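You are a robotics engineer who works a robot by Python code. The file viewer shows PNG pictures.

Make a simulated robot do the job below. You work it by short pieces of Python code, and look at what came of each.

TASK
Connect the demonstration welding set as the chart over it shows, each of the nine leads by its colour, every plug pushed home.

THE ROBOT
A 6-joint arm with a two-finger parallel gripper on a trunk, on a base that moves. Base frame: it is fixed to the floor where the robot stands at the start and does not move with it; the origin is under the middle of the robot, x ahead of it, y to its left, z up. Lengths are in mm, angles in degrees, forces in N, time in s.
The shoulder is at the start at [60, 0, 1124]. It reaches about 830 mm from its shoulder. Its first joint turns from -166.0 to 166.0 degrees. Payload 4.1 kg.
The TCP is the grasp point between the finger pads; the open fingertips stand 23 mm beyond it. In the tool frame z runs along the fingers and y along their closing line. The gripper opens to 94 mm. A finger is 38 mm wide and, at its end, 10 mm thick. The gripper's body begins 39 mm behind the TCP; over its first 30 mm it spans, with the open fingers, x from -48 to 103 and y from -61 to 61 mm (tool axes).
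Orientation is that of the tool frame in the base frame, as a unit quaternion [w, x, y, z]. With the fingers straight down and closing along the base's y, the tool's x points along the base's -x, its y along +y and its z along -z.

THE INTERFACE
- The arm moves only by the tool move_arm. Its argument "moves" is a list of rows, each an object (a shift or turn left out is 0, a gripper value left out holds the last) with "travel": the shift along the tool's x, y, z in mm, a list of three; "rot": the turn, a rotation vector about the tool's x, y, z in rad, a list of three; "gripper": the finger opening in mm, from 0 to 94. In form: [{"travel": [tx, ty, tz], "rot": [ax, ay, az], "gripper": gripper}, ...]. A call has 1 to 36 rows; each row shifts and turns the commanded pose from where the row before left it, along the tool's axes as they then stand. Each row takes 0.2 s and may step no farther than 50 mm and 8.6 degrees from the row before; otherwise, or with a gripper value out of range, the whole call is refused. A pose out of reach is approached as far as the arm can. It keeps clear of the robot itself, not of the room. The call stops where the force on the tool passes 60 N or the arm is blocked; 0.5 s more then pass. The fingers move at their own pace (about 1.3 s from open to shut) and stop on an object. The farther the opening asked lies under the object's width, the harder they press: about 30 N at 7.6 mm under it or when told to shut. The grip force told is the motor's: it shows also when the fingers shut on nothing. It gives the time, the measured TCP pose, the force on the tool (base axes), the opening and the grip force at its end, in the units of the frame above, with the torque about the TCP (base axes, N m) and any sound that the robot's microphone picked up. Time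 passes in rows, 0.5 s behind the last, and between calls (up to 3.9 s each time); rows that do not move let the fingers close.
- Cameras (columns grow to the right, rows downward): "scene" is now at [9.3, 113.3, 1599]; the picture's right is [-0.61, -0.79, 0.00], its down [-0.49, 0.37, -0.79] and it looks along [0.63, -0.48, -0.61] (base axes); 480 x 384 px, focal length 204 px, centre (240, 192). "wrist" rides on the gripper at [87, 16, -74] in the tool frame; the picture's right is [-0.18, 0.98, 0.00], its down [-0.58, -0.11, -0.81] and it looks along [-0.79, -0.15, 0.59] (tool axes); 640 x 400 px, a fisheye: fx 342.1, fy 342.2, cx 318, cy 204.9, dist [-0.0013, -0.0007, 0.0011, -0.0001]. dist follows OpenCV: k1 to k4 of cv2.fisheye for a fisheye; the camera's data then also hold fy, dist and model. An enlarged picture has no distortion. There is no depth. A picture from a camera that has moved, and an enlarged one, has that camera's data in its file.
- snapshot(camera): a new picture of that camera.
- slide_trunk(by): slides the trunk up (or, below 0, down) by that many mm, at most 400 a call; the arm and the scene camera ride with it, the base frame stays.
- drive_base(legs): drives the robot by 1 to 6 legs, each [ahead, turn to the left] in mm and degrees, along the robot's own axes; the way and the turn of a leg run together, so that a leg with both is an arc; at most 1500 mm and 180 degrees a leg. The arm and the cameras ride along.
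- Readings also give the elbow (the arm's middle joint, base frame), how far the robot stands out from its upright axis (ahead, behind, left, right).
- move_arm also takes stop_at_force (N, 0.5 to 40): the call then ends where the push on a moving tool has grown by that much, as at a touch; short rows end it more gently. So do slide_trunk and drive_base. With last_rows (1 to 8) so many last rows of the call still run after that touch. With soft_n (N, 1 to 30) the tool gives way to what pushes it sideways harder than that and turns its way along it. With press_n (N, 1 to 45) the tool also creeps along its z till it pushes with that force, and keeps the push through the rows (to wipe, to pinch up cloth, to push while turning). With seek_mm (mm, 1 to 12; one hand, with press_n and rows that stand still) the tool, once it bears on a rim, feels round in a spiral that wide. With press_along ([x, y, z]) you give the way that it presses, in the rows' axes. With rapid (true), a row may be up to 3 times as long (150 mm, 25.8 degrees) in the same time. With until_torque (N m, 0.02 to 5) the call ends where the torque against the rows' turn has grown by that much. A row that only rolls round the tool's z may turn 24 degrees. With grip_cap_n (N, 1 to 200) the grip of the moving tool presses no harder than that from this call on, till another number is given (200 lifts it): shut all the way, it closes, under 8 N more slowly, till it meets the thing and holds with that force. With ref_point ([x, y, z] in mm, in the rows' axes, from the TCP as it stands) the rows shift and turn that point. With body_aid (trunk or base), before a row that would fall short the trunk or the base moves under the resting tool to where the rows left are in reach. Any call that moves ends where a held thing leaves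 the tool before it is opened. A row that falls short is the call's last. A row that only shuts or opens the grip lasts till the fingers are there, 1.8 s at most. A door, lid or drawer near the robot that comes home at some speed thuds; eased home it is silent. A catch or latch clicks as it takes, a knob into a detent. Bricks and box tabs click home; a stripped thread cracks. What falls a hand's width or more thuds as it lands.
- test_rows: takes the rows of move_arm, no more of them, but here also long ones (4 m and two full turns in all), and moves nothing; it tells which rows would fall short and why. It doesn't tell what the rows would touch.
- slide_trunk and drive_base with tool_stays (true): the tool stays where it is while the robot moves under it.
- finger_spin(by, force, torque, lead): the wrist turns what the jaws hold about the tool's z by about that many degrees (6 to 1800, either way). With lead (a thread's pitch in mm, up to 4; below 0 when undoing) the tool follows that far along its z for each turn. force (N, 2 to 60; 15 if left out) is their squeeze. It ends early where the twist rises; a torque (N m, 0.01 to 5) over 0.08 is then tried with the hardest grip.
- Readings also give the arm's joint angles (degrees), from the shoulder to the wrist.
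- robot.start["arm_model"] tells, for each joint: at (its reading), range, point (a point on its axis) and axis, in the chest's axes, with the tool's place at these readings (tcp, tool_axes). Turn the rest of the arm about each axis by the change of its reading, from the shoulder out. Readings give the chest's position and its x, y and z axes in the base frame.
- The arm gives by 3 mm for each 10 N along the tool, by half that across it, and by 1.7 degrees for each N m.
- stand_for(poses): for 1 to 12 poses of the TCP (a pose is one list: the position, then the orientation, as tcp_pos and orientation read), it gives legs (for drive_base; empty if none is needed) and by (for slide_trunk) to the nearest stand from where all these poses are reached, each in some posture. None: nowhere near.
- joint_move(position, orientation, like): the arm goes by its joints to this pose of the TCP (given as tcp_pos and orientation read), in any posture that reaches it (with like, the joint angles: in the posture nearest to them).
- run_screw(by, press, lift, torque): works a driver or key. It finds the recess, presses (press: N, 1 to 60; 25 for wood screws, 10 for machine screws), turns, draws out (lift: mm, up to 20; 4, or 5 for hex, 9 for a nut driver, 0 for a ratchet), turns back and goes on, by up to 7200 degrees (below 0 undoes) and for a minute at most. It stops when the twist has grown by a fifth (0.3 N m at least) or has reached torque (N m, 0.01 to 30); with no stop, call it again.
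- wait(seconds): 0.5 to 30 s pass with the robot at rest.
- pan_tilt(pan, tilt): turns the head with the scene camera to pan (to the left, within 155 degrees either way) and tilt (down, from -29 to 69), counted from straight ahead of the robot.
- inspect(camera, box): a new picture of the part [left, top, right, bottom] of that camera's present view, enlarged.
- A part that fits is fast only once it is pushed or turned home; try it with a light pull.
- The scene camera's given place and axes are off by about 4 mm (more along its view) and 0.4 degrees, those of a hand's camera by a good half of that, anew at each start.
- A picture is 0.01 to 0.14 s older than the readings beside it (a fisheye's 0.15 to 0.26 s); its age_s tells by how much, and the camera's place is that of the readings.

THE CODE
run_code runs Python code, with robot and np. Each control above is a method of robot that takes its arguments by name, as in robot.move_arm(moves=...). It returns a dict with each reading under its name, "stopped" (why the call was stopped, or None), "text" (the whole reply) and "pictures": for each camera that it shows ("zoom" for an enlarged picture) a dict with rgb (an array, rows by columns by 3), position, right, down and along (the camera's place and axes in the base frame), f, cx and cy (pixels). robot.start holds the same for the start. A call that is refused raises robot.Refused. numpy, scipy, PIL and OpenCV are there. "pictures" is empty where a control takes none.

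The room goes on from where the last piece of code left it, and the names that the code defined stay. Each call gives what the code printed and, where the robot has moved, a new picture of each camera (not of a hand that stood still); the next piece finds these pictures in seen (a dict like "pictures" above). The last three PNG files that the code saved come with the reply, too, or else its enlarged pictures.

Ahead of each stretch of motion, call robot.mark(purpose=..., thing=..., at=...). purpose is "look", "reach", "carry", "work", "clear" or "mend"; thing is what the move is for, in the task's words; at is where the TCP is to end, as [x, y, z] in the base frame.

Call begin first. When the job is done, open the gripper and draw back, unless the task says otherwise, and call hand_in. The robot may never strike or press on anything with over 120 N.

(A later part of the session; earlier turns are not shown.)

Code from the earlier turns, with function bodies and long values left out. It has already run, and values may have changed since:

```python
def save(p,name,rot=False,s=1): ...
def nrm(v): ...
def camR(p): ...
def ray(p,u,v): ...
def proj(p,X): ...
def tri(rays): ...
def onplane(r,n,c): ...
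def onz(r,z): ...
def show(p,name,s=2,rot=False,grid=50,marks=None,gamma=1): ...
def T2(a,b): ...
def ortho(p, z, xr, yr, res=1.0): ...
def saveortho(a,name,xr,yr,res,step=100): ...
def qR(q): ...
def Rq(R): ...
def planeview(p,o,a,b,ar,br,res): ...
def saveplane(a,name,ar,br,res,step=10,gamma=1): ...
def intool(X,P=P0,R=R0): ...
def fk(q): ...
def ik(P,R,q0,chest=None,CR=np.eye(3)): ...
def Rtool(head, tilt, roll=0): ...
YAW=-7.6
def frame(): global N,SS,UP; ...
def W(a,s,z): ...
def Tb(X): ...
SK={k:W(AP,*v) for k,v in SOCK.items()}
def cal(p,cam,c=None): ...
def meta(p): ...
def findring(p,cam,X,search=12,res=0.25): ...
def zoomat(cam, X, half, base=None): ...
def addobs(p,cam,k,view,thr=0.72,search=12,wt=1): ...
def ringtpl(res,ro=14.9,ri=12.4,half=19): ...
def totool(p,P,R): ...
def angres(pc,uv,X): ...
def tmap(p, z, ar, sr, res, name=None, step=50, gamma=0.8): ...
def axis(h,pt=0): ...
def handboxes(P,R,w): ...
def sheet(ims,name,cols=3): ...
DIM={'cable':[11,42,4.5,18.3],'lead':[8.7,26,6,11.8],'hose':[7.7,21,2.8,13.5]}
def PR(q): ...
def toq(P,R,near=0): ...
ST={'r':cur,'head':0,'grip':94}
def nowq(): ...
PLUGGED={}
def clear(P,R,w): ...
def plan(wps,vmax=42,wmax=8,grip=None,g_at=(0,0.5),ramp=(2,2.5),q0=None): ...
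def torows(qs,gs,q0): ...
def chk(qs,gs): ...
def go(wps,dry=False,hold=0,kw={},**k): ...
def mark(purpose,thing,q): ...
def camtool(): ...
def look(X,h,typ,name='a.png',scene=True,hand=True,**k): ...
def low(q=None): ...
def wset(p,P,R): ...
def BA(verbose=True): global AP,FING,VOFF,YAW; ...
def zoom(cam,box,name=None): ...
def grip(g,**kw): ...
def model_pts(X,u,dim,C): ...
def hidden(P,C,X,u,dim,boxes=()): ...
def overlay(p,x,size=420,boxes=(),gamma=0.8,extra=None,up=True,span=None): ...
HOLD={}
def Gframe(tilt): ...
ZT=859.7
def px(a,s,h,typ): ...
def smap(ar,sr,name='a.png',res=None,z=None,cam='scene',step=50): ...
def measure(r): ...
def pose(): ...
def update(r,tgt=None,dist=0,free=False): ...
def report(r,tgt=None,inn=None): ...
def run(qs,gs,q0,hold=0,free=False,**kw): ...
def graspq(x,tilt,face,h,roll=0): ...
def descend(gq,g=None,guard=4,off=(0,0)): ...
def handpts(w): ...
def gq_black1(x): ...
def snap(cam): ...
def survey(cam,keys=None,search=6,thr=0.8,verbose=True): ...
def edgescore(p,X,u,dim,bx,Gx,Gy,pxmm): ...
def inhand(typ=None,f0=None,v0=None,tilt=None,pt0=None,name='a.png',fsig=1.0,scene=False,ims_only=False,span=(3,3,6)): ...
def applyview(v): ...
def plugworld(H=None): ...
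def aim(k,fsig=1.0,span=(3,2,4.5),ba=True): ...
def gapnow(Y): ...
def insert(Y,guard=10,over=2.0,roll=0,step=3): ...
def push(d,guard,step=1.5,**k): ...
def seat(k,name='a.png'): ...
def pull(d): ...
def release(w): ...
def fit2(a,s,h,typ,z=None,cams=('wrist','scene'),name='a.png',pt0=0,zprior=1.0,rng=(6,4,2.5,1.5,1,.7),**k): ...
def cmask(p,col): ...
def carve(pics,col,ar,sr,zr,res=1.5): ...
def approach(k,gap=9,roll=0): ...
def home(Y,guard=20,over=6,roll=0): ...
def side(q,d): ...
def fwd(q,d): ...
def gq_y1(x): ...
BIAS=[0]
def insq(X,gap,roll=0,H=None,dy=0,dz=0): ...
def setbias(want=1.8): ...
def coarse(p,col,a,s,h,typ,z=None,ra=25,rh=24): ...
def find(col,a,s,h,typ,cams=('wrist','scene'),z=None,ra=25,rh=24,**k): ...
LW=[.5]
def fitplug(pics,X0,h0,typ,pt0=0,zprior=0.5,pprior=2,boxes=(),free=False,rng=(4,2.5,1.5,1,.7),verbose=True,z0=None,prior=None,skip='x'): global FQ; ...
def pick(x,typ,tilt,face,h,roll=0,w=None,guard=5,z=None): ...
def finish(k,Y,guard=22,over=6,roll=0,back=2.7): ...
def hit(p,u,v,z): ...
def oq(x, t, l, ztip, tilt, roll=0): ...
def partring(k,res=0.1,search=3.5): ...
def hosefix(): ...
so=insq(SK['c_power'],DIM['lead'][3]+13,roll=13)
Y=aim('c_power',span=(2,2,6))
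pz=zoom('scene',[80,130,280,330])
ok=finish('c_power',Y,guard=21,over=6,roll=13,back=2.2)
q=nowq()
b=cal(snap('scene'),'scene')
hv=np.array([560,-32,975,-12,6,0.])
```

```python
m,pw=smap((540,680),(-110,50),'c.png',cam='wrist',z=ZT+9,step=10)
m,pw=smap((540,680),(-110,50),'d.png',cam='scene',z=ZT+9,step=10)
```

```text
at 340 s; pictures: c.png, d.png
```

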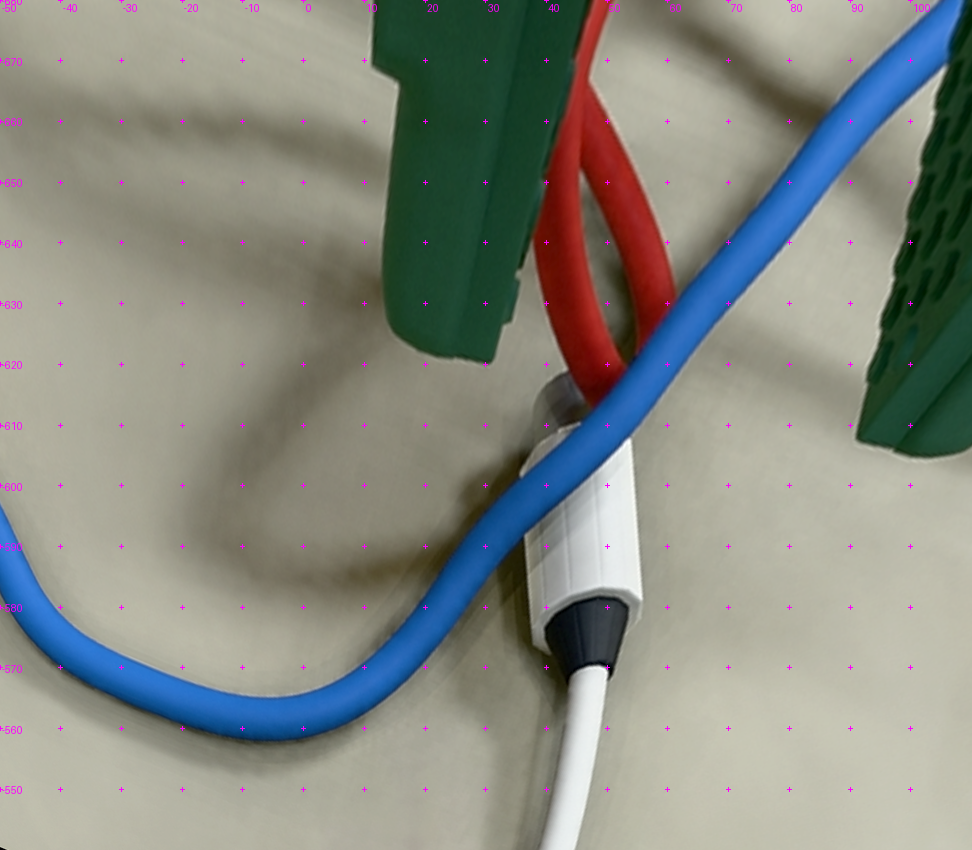

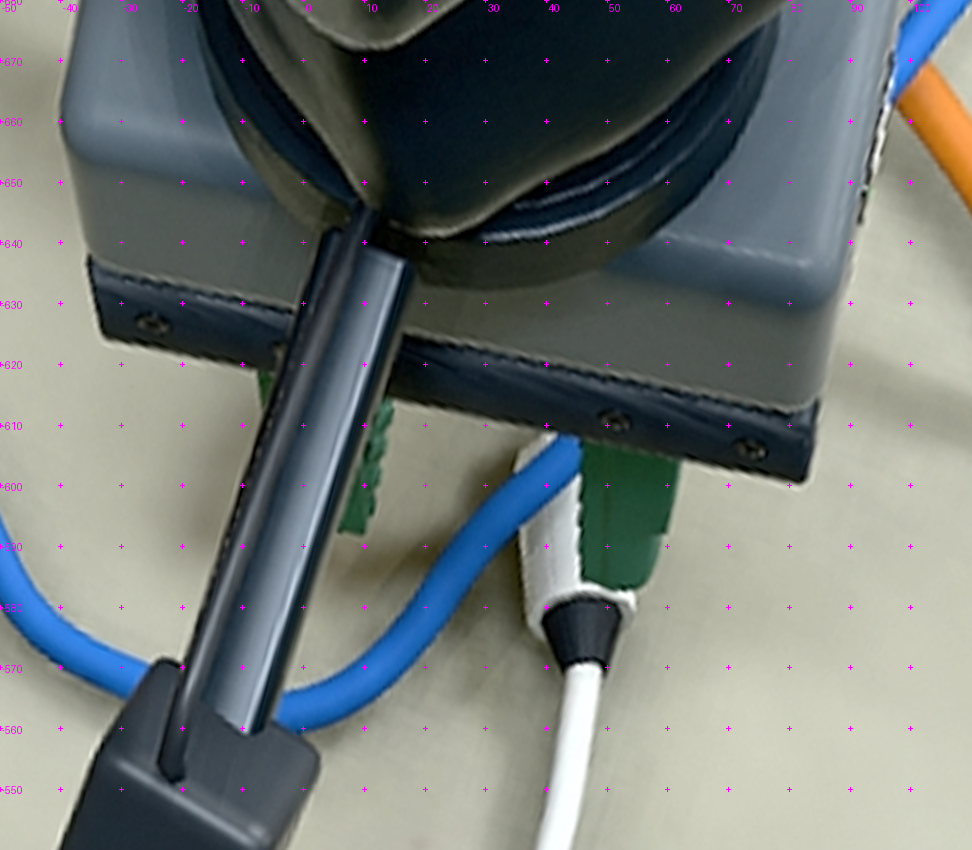

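```python
x=fit2(604,-45,6,'lead',cams=('wrist',),name='b.png',rng=(3,2,1.5,1,.7),zprior=.7)
th=np.radians(14);dz=23*np.cos(th)+19*np.sin(th)
w1=np.array([543,-45,862.5+dz,0,14,0.])
gq=oq(x,-36.8,0,ZT+1,14);print(gq)
r=go([w1+[2,3,40,-3,-2,0],w1+[0,0,12,0,0,0],w1],grip=26,vmax=18)
r=go([gq+[0,0,1,0,0,0]],vmax=7)
x=fit2(*Tb(x[:3])[:2],x[3]-YAW,'lead',cams=('wrist',),name='a.png',rng=(4,3,2,1.5,1,.7),zprior=.7)
```

```text
face [603.85 -44.71 868.34] head(table) 4.3 pitch 0.4  n 74 med 0.09
[567.15 -47.48 887.61   4.32  14.     0.  ]
rows 7 min panel gap 250.2 table gap 2.8 ik err 0.0 
 j min [ -27.   13.    0.  137. -112.    6.   45.] max [-27.  26.   0. 144.  -9.  25. 139.] end [ -27.   26.    0.  144. -112.    7.  139.]
t 342.0 q [543.2 -44.8 889.2   0.   13.8  -0.1] meas-tgt [ 0.4  0.5 -0.6] ang [ 0.  -0.2 -0.1] F [0.7 0.9 0.1] w 26.3 gf 0.1 
rows 6 min panel gap 248.3 table gap 2.0 ik err 0.0 
 j min [ -27.   27.    0.  140. -110.    5.  122.] max [ -24.   28.    0.  143. -103.    7.  136.] end [ -24.   28.    0.  140. -103.    5.  122.]
t 343.6 q [567.  -47.9 888.6   4.2  14.   -0. ] meas-tgt [-0.3 -1.1 -0.2] ang [-0.1 -0.  -0. ] F [-0.9  0.3 -0.3] w 26.3 gf 0.7 
face [607.15 -45.62 868.57] head(table) 4.2 pitch 5.2  n 57 med 0.23
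at 344 s; pictures: scene, wrist, b.png, a.png
```

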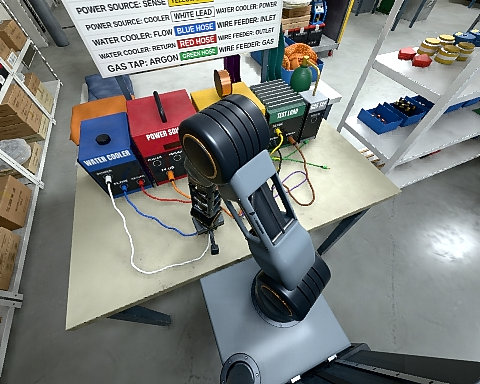

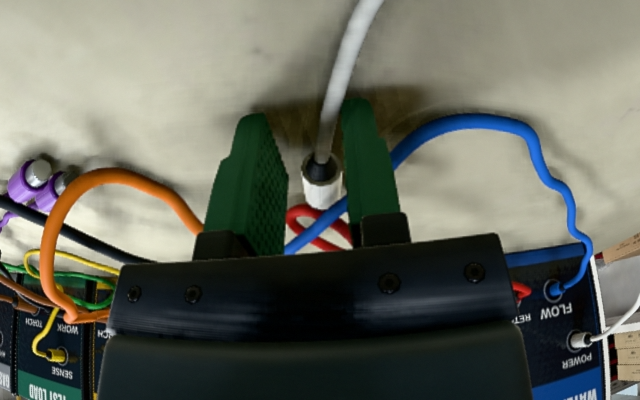

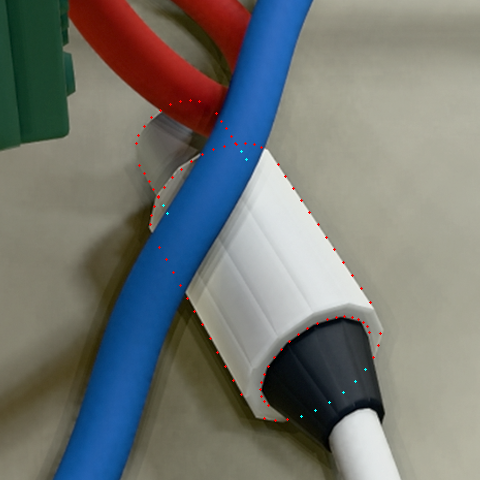

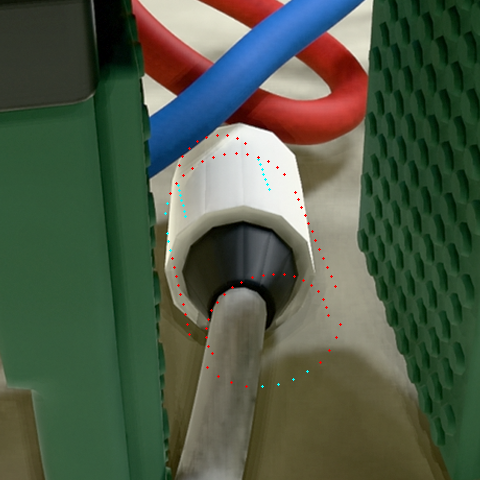

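```python
x=fit2(612,-46,-8,'lead',cams=('wrist',),name='a.png',rng=(4,3,2,1.5,1,.7),zprior=.7)
print(ST['r']['text'])
```

```text
face [615.72 -47.35 868.27] head(table) -4.8 pitch -0.4  n 70 med 0.17
clock: 343.6
tcp_pos: [554.9, -122.9, 887.6]
orientation: [0.121, 0.031, 0.992, -0.005]
ft_force: [-0.9, 0.4, -0.3]
torque: [0.01, -0.01, 0.04]
width: 26.3
finger_force: 0.7
joint angles: [-24.0, 28.1, 0.0, 139.8, -102.0, 4.9, 121.4]
elbow: [411.0, -146.9, 1381.2]
joints allow a turn about the tool's z of: [60.0, -300.0]
trunk travel left (down, up): [-554.0, 36.0]
robot x, y, heading: [181.8, -191.9, -8.1]
stands out: [399.0, 255.0, 271.0, 268.0]
chest position: [180.5, -190.3, 1122.9]
chest axes: [[0.9907, -0.1357, 0.0001], [0.1357, 0.9907, -0.0002], [-0.0001, 0.0002, 1.0]]
head pan, tilt: [-22.0, 55.0]
at 344 s; pictures: a.png
```

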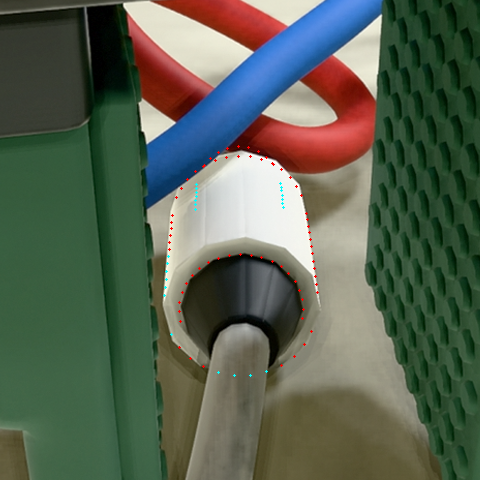

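```python
gq=oq(x,-36.3,-1,ZT+.6,13.5);print(gq)
r=go([gq],vmax=5,grip=29.5)
x=fit2(617,-47.4,-5,'lead',cams=('wrist',),name='a.png',rng=(4,3,2,1.5,1,.7),zprior=.7)
print(oq(x,-37,0,ZT,13.5),nowq())
```

```text
[579.63 -43.35 887.1   -4.76  13.5    0.  ]
rows 5 min panel gap 235.3 table gap 0.6 ik err 0.0 
 j min [-25.  28.   0. 137. -99.   5. 100.] max [-24.  29.   0. 140. -71.   7. 119.] end [-25.  29.   0. 137. -71.   7. 100.]
t 344.9 q [579.6 -43.5 887.   -4.7  13.5   0.1] meas-tgt [-0.2 -0.7 -0.4] ang [0.  0.  0.1] F [-1.8  0.7  0.6] w 29.5 gf 0.3 
face [621.7  -43.86 868.66] head(table) 9.0 pitch 0.4  n 42 med 0.16
[585.16 -49.65 886.5    9.    13.5    0.  ] [579.57 -43.55 886.98  -4.72  13.53   0.06]
at 345 s; pictures: scene, wrist, a.png
```

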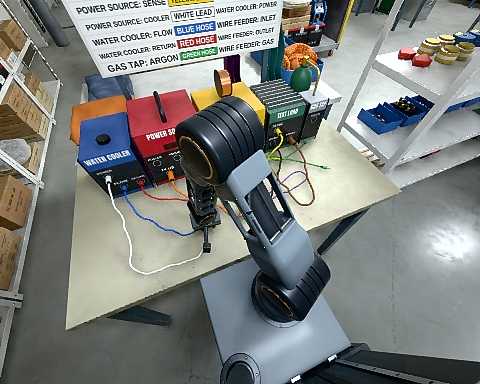

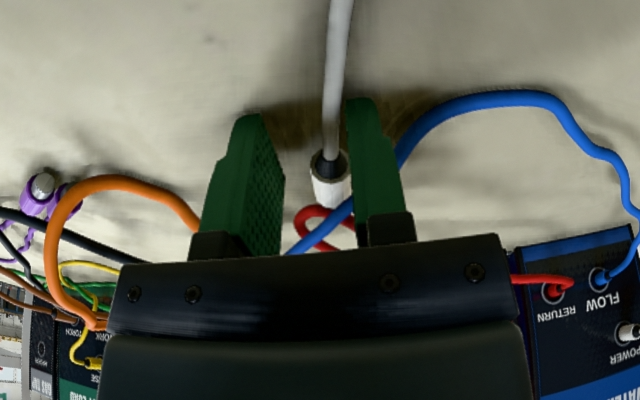

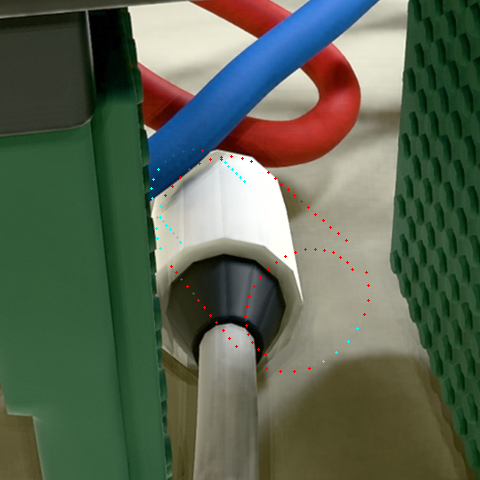

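```python
x=fit2(623,-41,-6,'lead',cams=('wrist',),name='a.png',rng=(3,2,1.5,1,.7),zprior=.7)
print(oq(x,-37,0,ZT,13.5),nowq())
pz=zoom('wrist',[230,110,430,270]); show(pz,'z1.png',s=900/pz['rgb'].shape[1],grid=0,rot=True)
```

```text
face [623.36 -45.01 867.83] head(table) -13.0 pitch -1.4  n 56 med 0.18
[587.31 -36.71 886.5  -12.98  13.5    0.  ] [579.57 -43.55 886.98  -4.72  13.53   0.06]
at 345 s; pictures: a.png, z1.png
```

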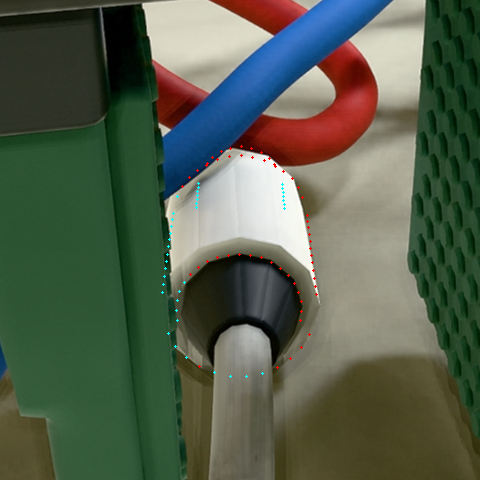

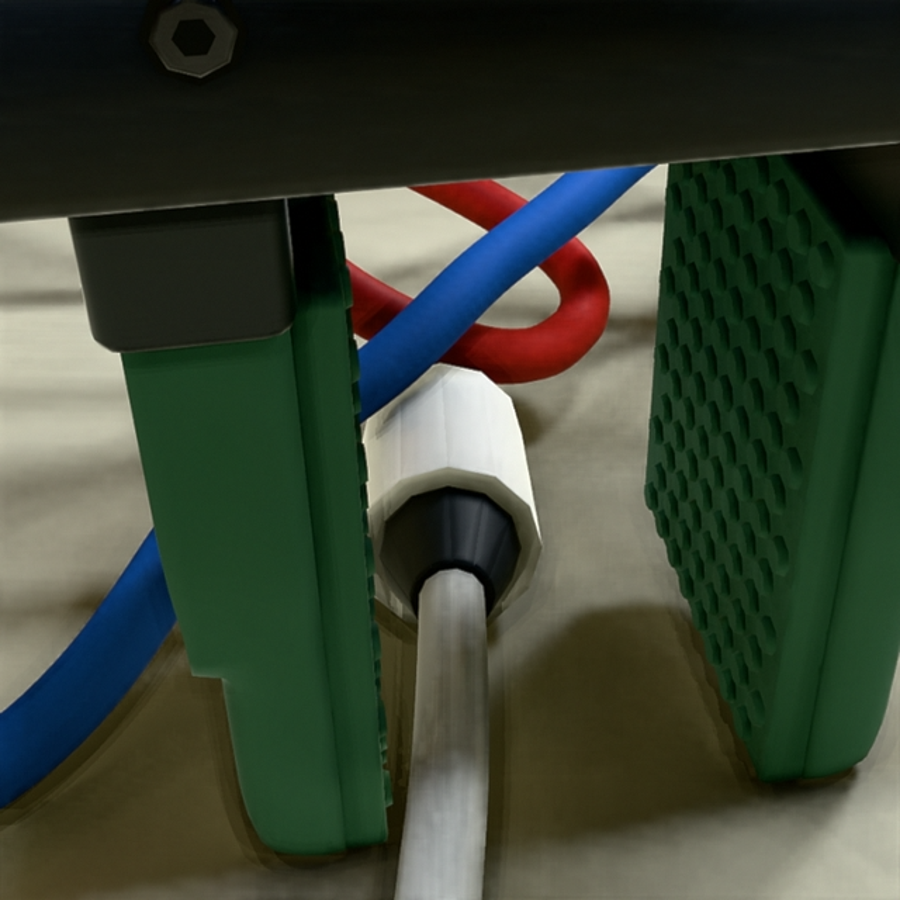

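```python
xx=x.copy();xx[3]=-11+YAW
gq=oq(xx,-35.5,0,ZT+.3,12);print(gq)
r=go([gq],vmax=5)
x=fit2(626,-45,-11,'lead',cams=('wrist',),name='b.png',rng=(3,2,1.5,1,.7),zprior=.7)
f=np.hypot(*(Tb(x[:3])[:2]-nowq()[:2]));print('face ahead',f)
```

```text
[588.51 -38.24 886.45 -11.    12.     0.  ]
rows 5 min panel gap 223.8 table gap 0.3 ik err 0.0 
 j min [-25.  30.   0. 133. -69.   7.  83.] max [-25.  31.   0. 136. -48.   9.  98.] end [-25.  31.   0. 133. -48.   9.  83.]
t 346.2 q [588.6 -38.4 886.6 -11.1  12.    0. ] meas-tgt [ 0.2 -0.6  0.5] ang [-0.1  0.   0. ] F [-1.6  1.   0.3] w 29.5 gf 0.0 
face [627.36 -43.53 868.51] head(table) -16.5 pitch -2.6  n 52 med 0.20
face ahead 39.127186981224426
at 346 s; pictures: scene, wrist, b.png
```

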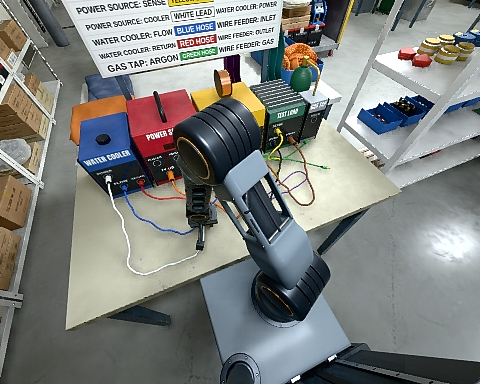

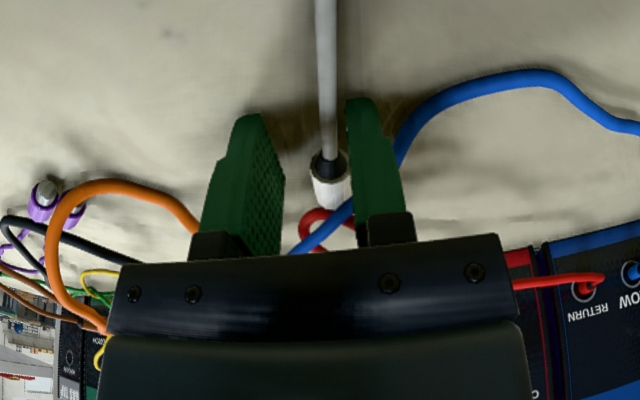

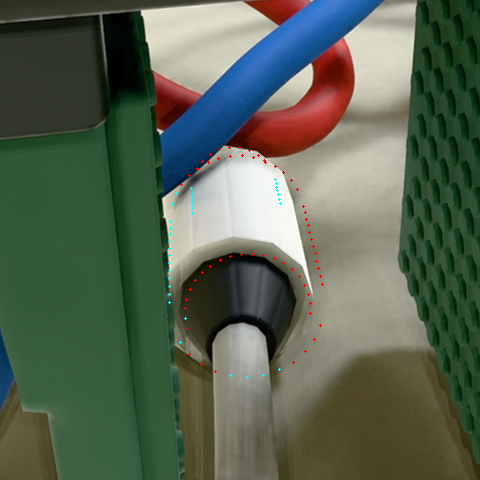

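```python
r=grip(0);HOLD.clear()
inhand('lead',42,-18,12,0,fsig=2.5,span=(3,2,4))
```

```text
t 347.0 q [588.6 -38.4 886.6 -11.1  12.    0. ]  F [-1.2  0.1  0.4] w 16.7 gf 29.3 
    mean force: [-1.29, 0.42, 0.41]
in hand: face f 41.60 y -0.05 v -17.78 pitch -0.6 score 0.81
at 347 s; pictures: scene, wrist, a.png
```

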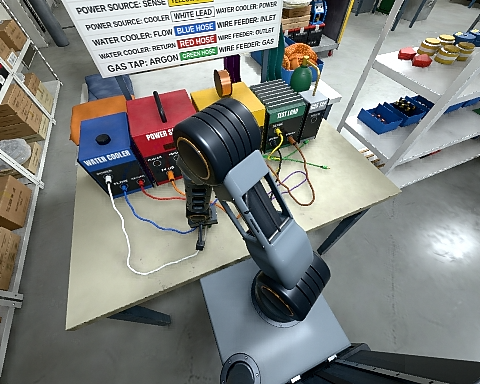

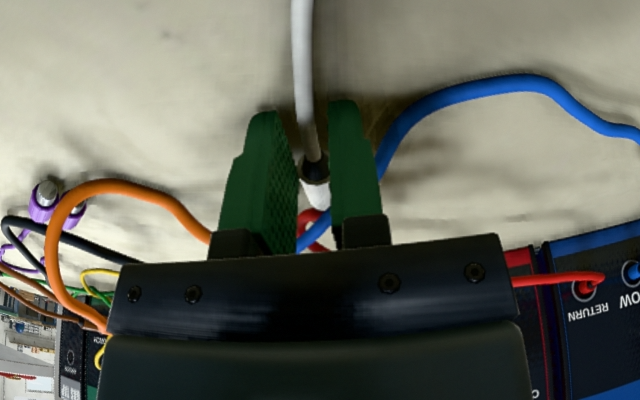

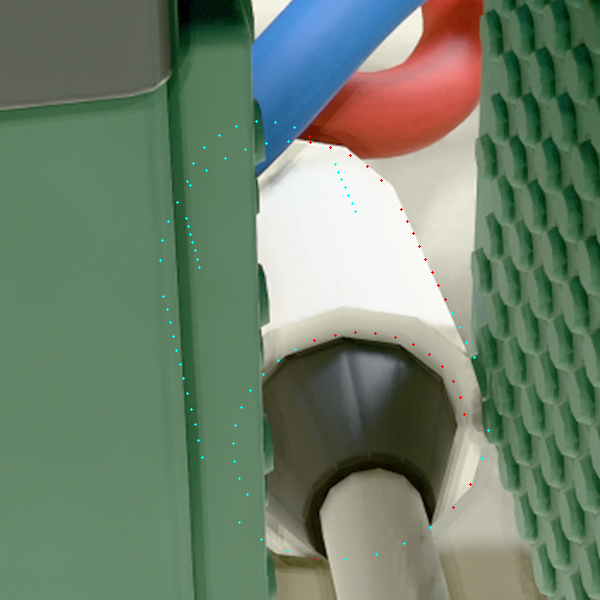

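```python
BIAS[0]=0;q=nowq()
so=insq(SK['p_cooler'],DIM['lead'][3]+13);print(so)
mark('carry','white lead',so)
r=go([np.array([572,-52,890,-14,9,0.]),np.array([556,-70,906,-16,4,0.]),np.array([562,-62,965,-12,4,0.]),np.array([650,10,1030,-4,9,0.]),so+[-25,-6,10,0,0,0],so],vmax=30)
Y=aim('p_cooler',span=(2,2,8))
pz=zoom('scene',[80,130,330,330]); show(pz,'z1.png',s=1100/pz['rgb'].shape[1],grid=0)
```

```text
[ 785.01   63.44 1004.72    0.     12.55    0.  ]
rows 16 min panel gap 30.0 table gap 1.3 ik err 0.0 
 j min [-27.  12.   0.  82. -44.   9.  30.] max [-20.  41.   0. 138.  -5.  45.  80.] end [-26.  41.   0.  82.  -8.  45.  30.]
t 350.7 q [ 785.2   63.3 1004.3   -0.1   12.4   -0. ] meas-tgt [ 0.4 -0.3 -0.8] ang [-0.1 -0.2 -0. ] F [-0.1 -0.2 -0.7] w 16.7 gf 30.1 
wrist {'f_control': (0.93, [1.9, 0.6])}
in hand: face f 41.71 y -0.00 v -17.45 pitch 1.0 score 0.84
ring fit 0.94 shift (right,down,scale) [ 0.02 -0.4   1.  ] | tip - hole (a,s,z) [-13.04  -0.56  -0.47] axis [-0.2  1.4] AP 851.3
at 351 s; pictures: scene, wrist, a.png, z1.png
```

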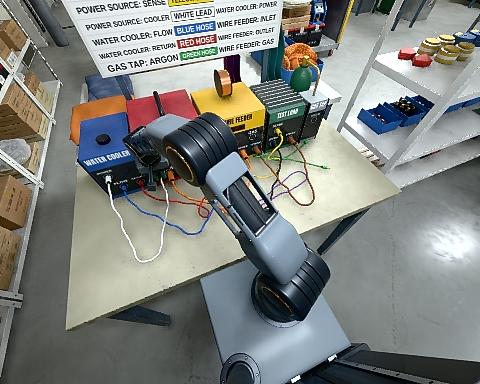

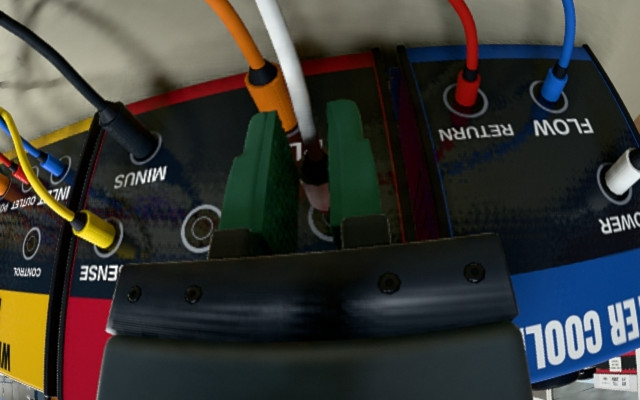

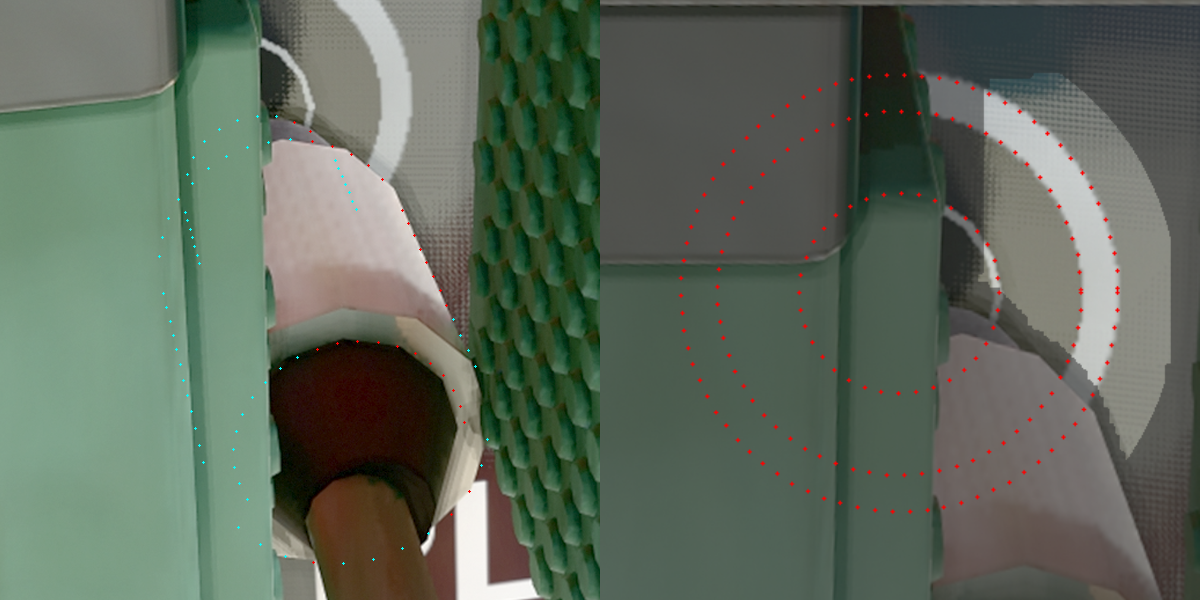

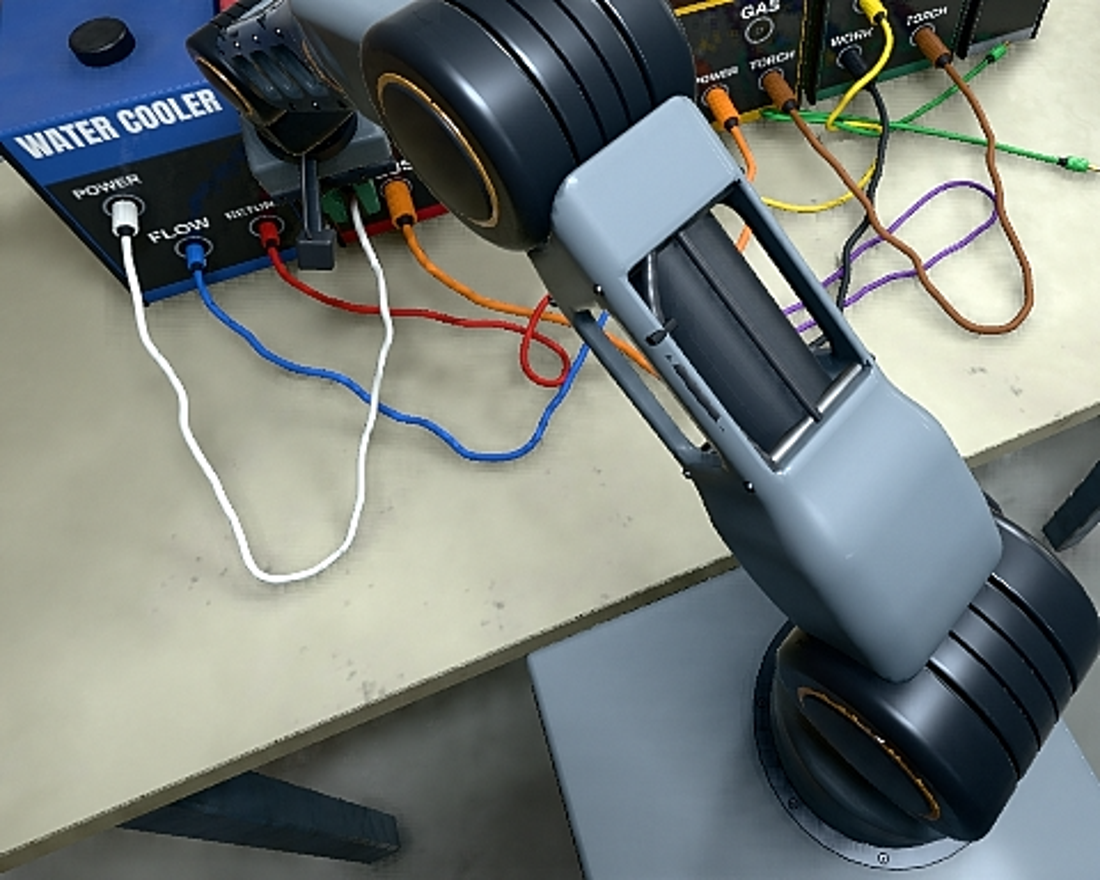

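```python
setbias()
mark('work','white lead',insq(Y,0))
ok=finish('p_cooler',Y,guard=21,over=6,back=2.4);print(ok,PLUGGED)
```

```text
bias 0.0 hand to panel at home 3.6
t 353.0 q [ 810.    63.5 1006.1    0.2   10.5   -0.2] meas-tgt [0. 0. 0.] ang [ 0.2 -0.5 -0.2] F [-12.6  -1.4   0.2] w 16.7 gf 30.4 
    heard: snap
gap [ 0.03 -0.23  0.11] torque [0.01, 0.21, -0.07]
t 354.0 q [ 809.9   63.1 1005.6    0.2   11.4   -0. ] meas-tgt [0. 0. 0.] ang [-0.   0.9  0.2] F [ 4.6 -0.1 -0.9] w 16.7 gf 30.0 
    mean force: [4.26, -0.59, -1.5]
pull 4.3 N, moved -0.1 gap [-0.16  0.2   0.03]
True {'p_minus': 'cable', 't_work': 'cable', 't_sense': 'lead', 'p_sense': 'lead', 'f_torch': 'cable', 't_torch': 'cable', 'p_plus': 'cable', 'f_power': 'cable', 'c_flow': 'hose', 'f_inlet': 'hose', 'c_return': 'hose', 'f_outlet': 'hose', 'c_power': 'lead', 'p_cooler': 'lead'}
at 354 s; pictures: scene, wrist
```

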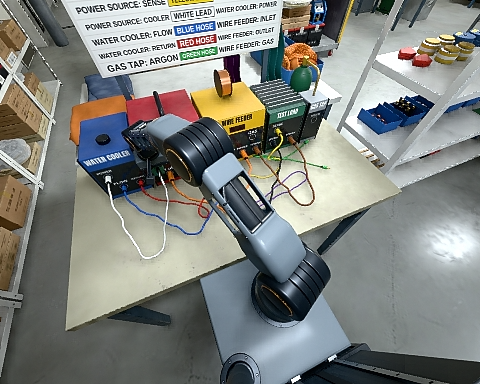

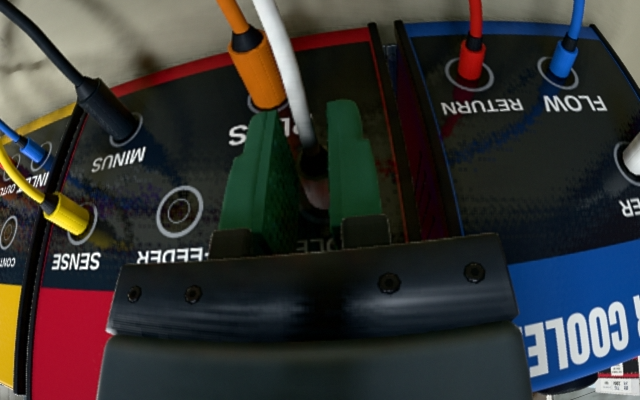

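```python
q=nowq();BIAS[0]=0
mark('clear','white lead',q+[-14,0,45,0,0,0])
r=run([q+[1.5,0,0,0,0,0]]*2,[31,31],q,free=True)
hv=np.array([572,-215,955,118,8,0.])
mark('reach','purple lead',hv)
r=go([q+[-14,0,36,0,0,0],np.array([710,-50,1060,35,11,0.]),np.array([610,-185,1010,98,9,0.]),hv],grip=30)
m,pw=smap((500,640),(-270,-110),'c.png',cam='wrist',z=ZT+9,step=10)
m,pw=smap((500,640),(-270,-110),'d.png',cam='scene',z=ZT+9,step=10)
```

```text
t 355.0 q [ 808.4   63.7 1006.4    0.2   11.4   -0. ] meas-tgt [0. 0. 0.] ang [-0. -0. -0.] F [-0.3 -0.4  1.1] w 31.3 gf 0.0 
rows 18 min panel gap 8.3 table gap 69.9 ik err 0.0 
 j min [ -25.   13.    0.   74.   -6.   34. -140.] max [ 12.  44.   0. 133.  14.  52.  28.] end [  12.   19.    0.  133.   11.   34. -140.]
t 359.1 q [ 572.5 -215.5  955.8  118.1    8.2    0.1] meas-tgt [ 0.8 -0.8  1.2] ang [0.1 0.2 0.1] F [ 1.6 -0.3 -0.6] w 29.7 gf 0.0
at 359 s; pictures: scene, wrist, c.png, d.png
```

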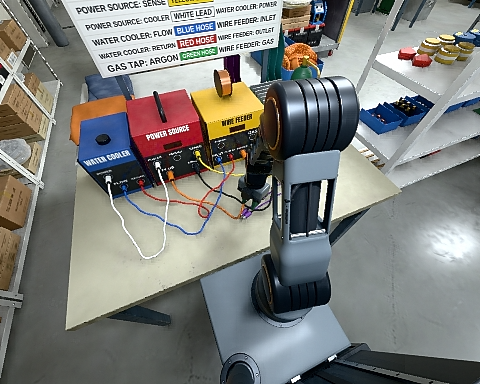

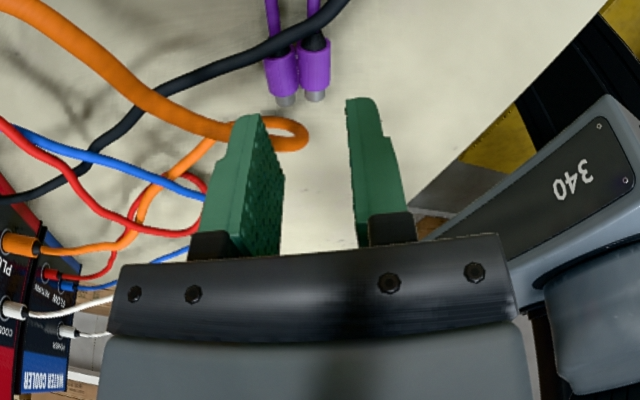

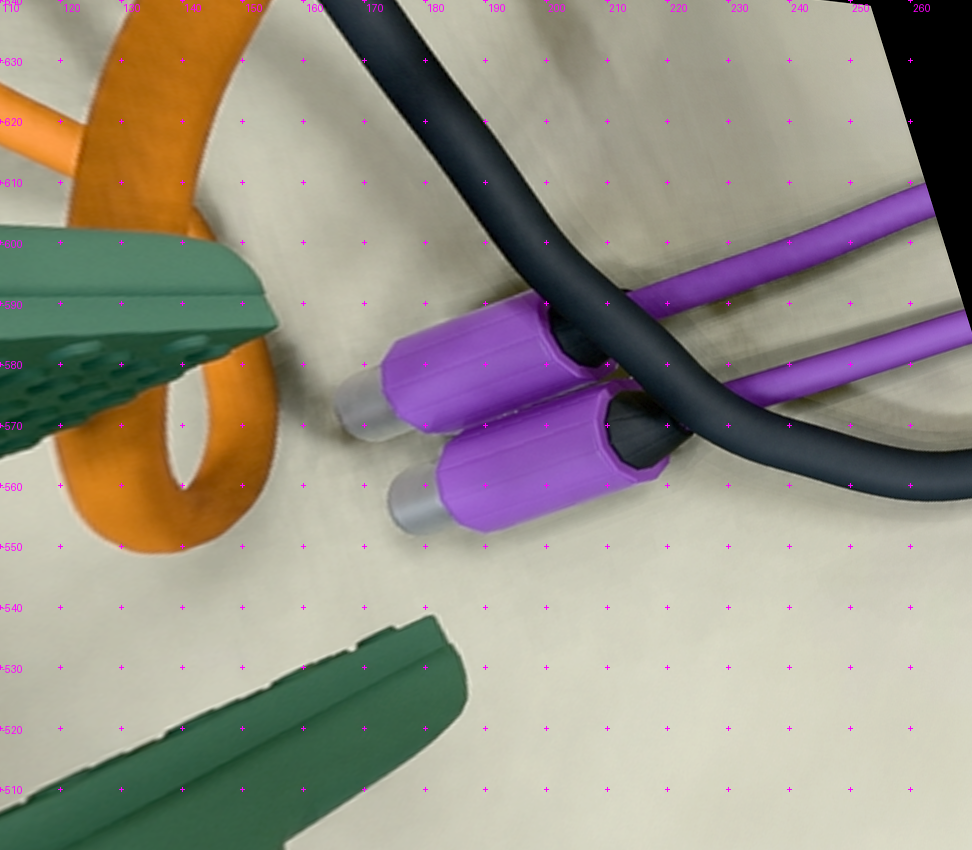

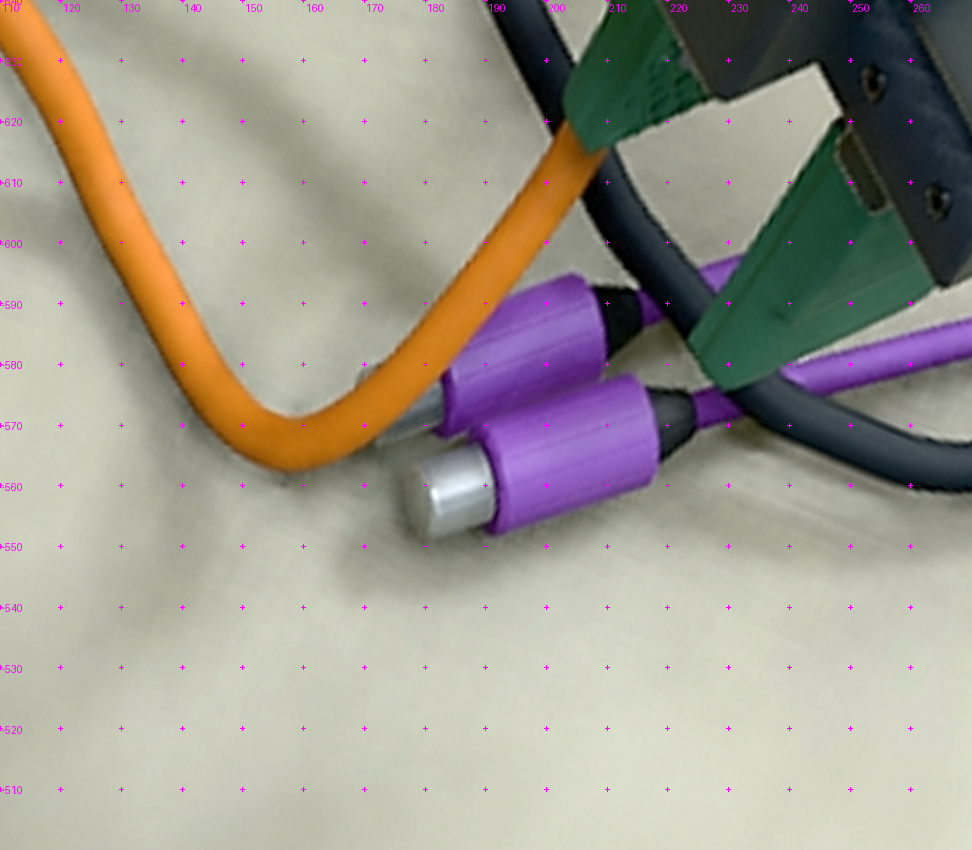

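```python
LW[0]=.15
xp2=fit2(561,-190,108,'lead',cams=('wrist',),name='a.png',rng=(3,2,1.5,1,.7),zprior=.7)
xp1=fit2(577,-181,108,'lead',cams=('wrist',),name='b.png',rng=(3,2,1.5,1,.7),zprior=.7)
```

```text
face [ 561.02 -189.37  868.33] head(table) 108.4 pitch 0.8  n 83 med 0.10
face [ 576.76 -181.02  868.49] head(table) 110.5 pitch 0.5  n 73 med 0.07
at 359 s; pictures: a.png, b.png
```

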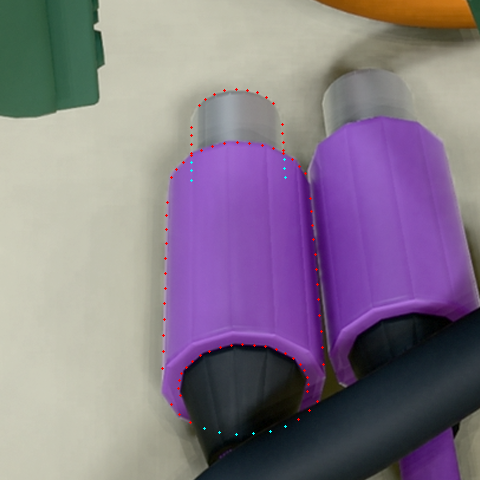

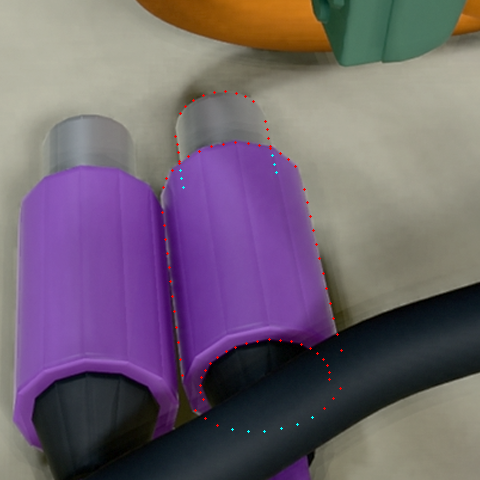

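```python
w1=oq(xp2,-12,-14,905,3);w2=oq(xp2,-12,-14,879.5,0);w3=oq(xp2,-53,-12,878.5,0);w4=oq(xp2,-53,-12,864,0)
print(w1,w2,w3,w4)
mark('reach','purple lead',oq(xp2,-37,-33,ZT,13.5))
r=go([w1,w2+[0,0,3,0,0,0],oq(xp2,-24,-13.5,879,0),w3],grip=34,vmax=12)
pz=zoom('wrist',[170,20,470,230]); show(pz,'z1.png',s=900/pz['rgb'].shape[1],grid=0,rot=True)
m,pw=smap((500,640),(-300,-140),'c.png',cam='wrist',z=ZT+8,step=10)
```

```text
[ 551.53 -205.18  928.96  108.43    3.      0.  ] [ 551.53 -205.18  902.5   108.43    0.      0.  ] [ 566.39 -243.44  901.5   108.43    0.      0.  ] [ 566.39 -243.44  887.    108.43    0.      0.  ]
rows 11 min panel gap 219.2 table gap 18.8 ik err 0.0 
 j min [   8.   18.    0.  133.   -0.   17. -138.] max [  14.   27.    0.  140.   11.   34. -117.] end [  14.   27.    0.  135.   -0.   18. -123.]
t 361.7 q [ 566.  -243.2  901.9  108.4    0.1    0.2] meas-tgt [-1.   0.5  0.9] ang [-0.1  0.1  0.2] F [ 0.4 -0.1  0.7] w 33.6 gf 0.0
at 362 s; pictures: scene, wrist, z1.png, c.png
```

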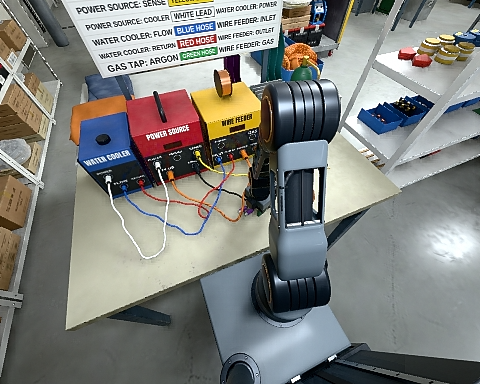

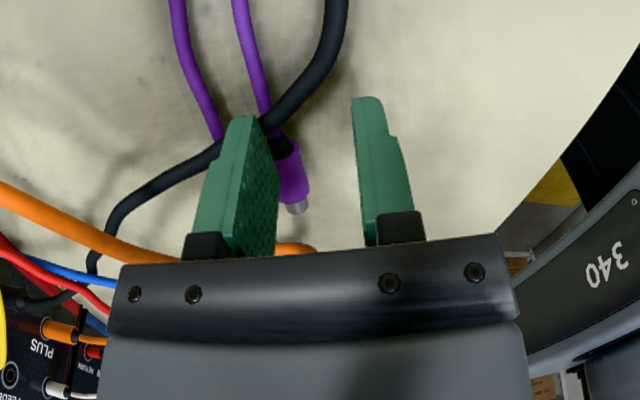

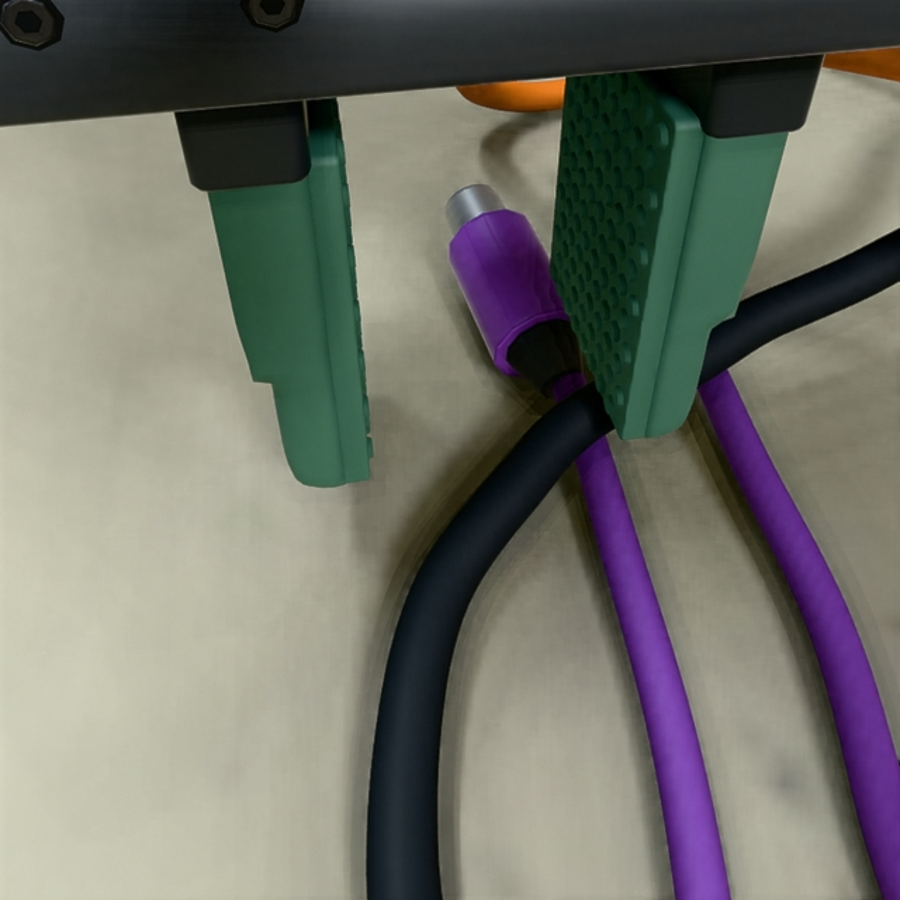

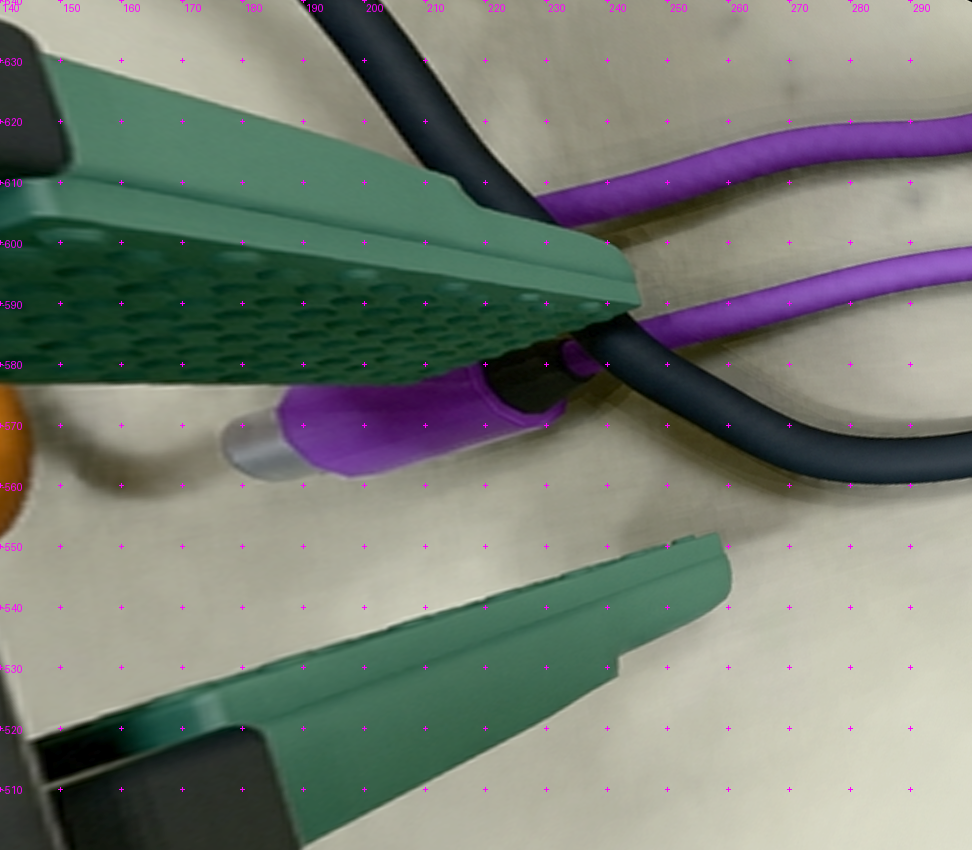

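```python
def fq(fa,fs,h,w,ztip,tilt):
    # pose whose right finger has its heel centred at (fa,fs)
    hr=np.radians(h);u=np.array([np.cos(hr),np.sin(hr)]);r_=np.array([np.sin(hr),-np.cos(hr)]);th=np.radians(tilt)
    p=np.array([fa,fs])-(w/2+5)*r_-(23*np.sin(th)-19*np.cos(th))*u
    return np.array([p[0],p[1],ztip+23*np.cos(th)+19*np.sin(th),h,tilt,0])
a1=fq(604,-274,105,52,877,16);a2=fq(606,-277,105,52,863.5,22);a3=fq(632,-270,105,78,863,22)
print(a1,a2,a3)
r=go([a1+[0,0,3,0,0,0],a2+[0,0,7,0,0,0]],grip=52,g_at=(0,.5),vmax=8)
r=go([a2],vmax=4)
r=go([a3],grip=78,g_at=(0,.8),vmax=4)
m,pw=smap((500,670),(-320,-140),'c.png',cam='wrist',z=ZT+8,step=10)
m,pw=smap((500,670),(-320,-140),'d.png',cam='scene',z=ZT+8,step=10)
```

```text
[ 570.97 -270.51  904.35  105.     16.      0.  ] [ 573.73 -276.33  891.94  105.     22.      0.  ] [ 587.17 -272.69  891.44  105.     22.      0.  ]
rows 7 min panel gap 209.9 table gap 10.8 ik err 0.0 
 j min [  15.   27.    0.  123.    3.   20. -154.] max [  28.   35.    0.  135.   25.   41. -126.] end [  28.   35.    0.  123.   25.   41. -154.]
t 363.6 q [ 573.7 -276.8  898.8  105.    21.9   -0.1] meas-tgt [-0.2 -1.3 -0.3] ang [ 0.  -0.1 -0.1] F [-0.3 -0.8  0.5] w 51.6 gf 0.0 
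rows 4 min panel gap 209.9 table gap 3.8 ik err 0.0 
 j min [  28.   35.    0.  122.   25.   40. -155.] max [  28.   36.    0.  123.   25.   41. -155.] end [  28.   36.    0.  122.   25.   40. -155.]
t 364.7 q [ 573.9 -276.   891.7  105.    22.     0.1] meas-tgt [ 0.5  1.1 -0.6] ang [ 0.  -0.   0.1] F [-0.1 -0.4 -0.4] w 51.6 gf 0.0 
rows 6 min panel gap 196.4 table gap 3.3 ik err 0.0 
 j min [  26.   36.    0.  120.   25.   40. -155.] max [  28.   37.    0.  122.   25.   41. -154.] end [  26.   37.    0.  120.   25.   41. -154.]
t 366.1 q [ 587.3 -272.7  891.3  105.    22.     0. ] meas-tgt [ 0.4  0.  -0.3] ang [ 0. -0.  0.] F [-0.4  1.  -0.4] w 77.7 gf 0.0
at 366 s; pictures: scene, wrist, c.png, d.png
```

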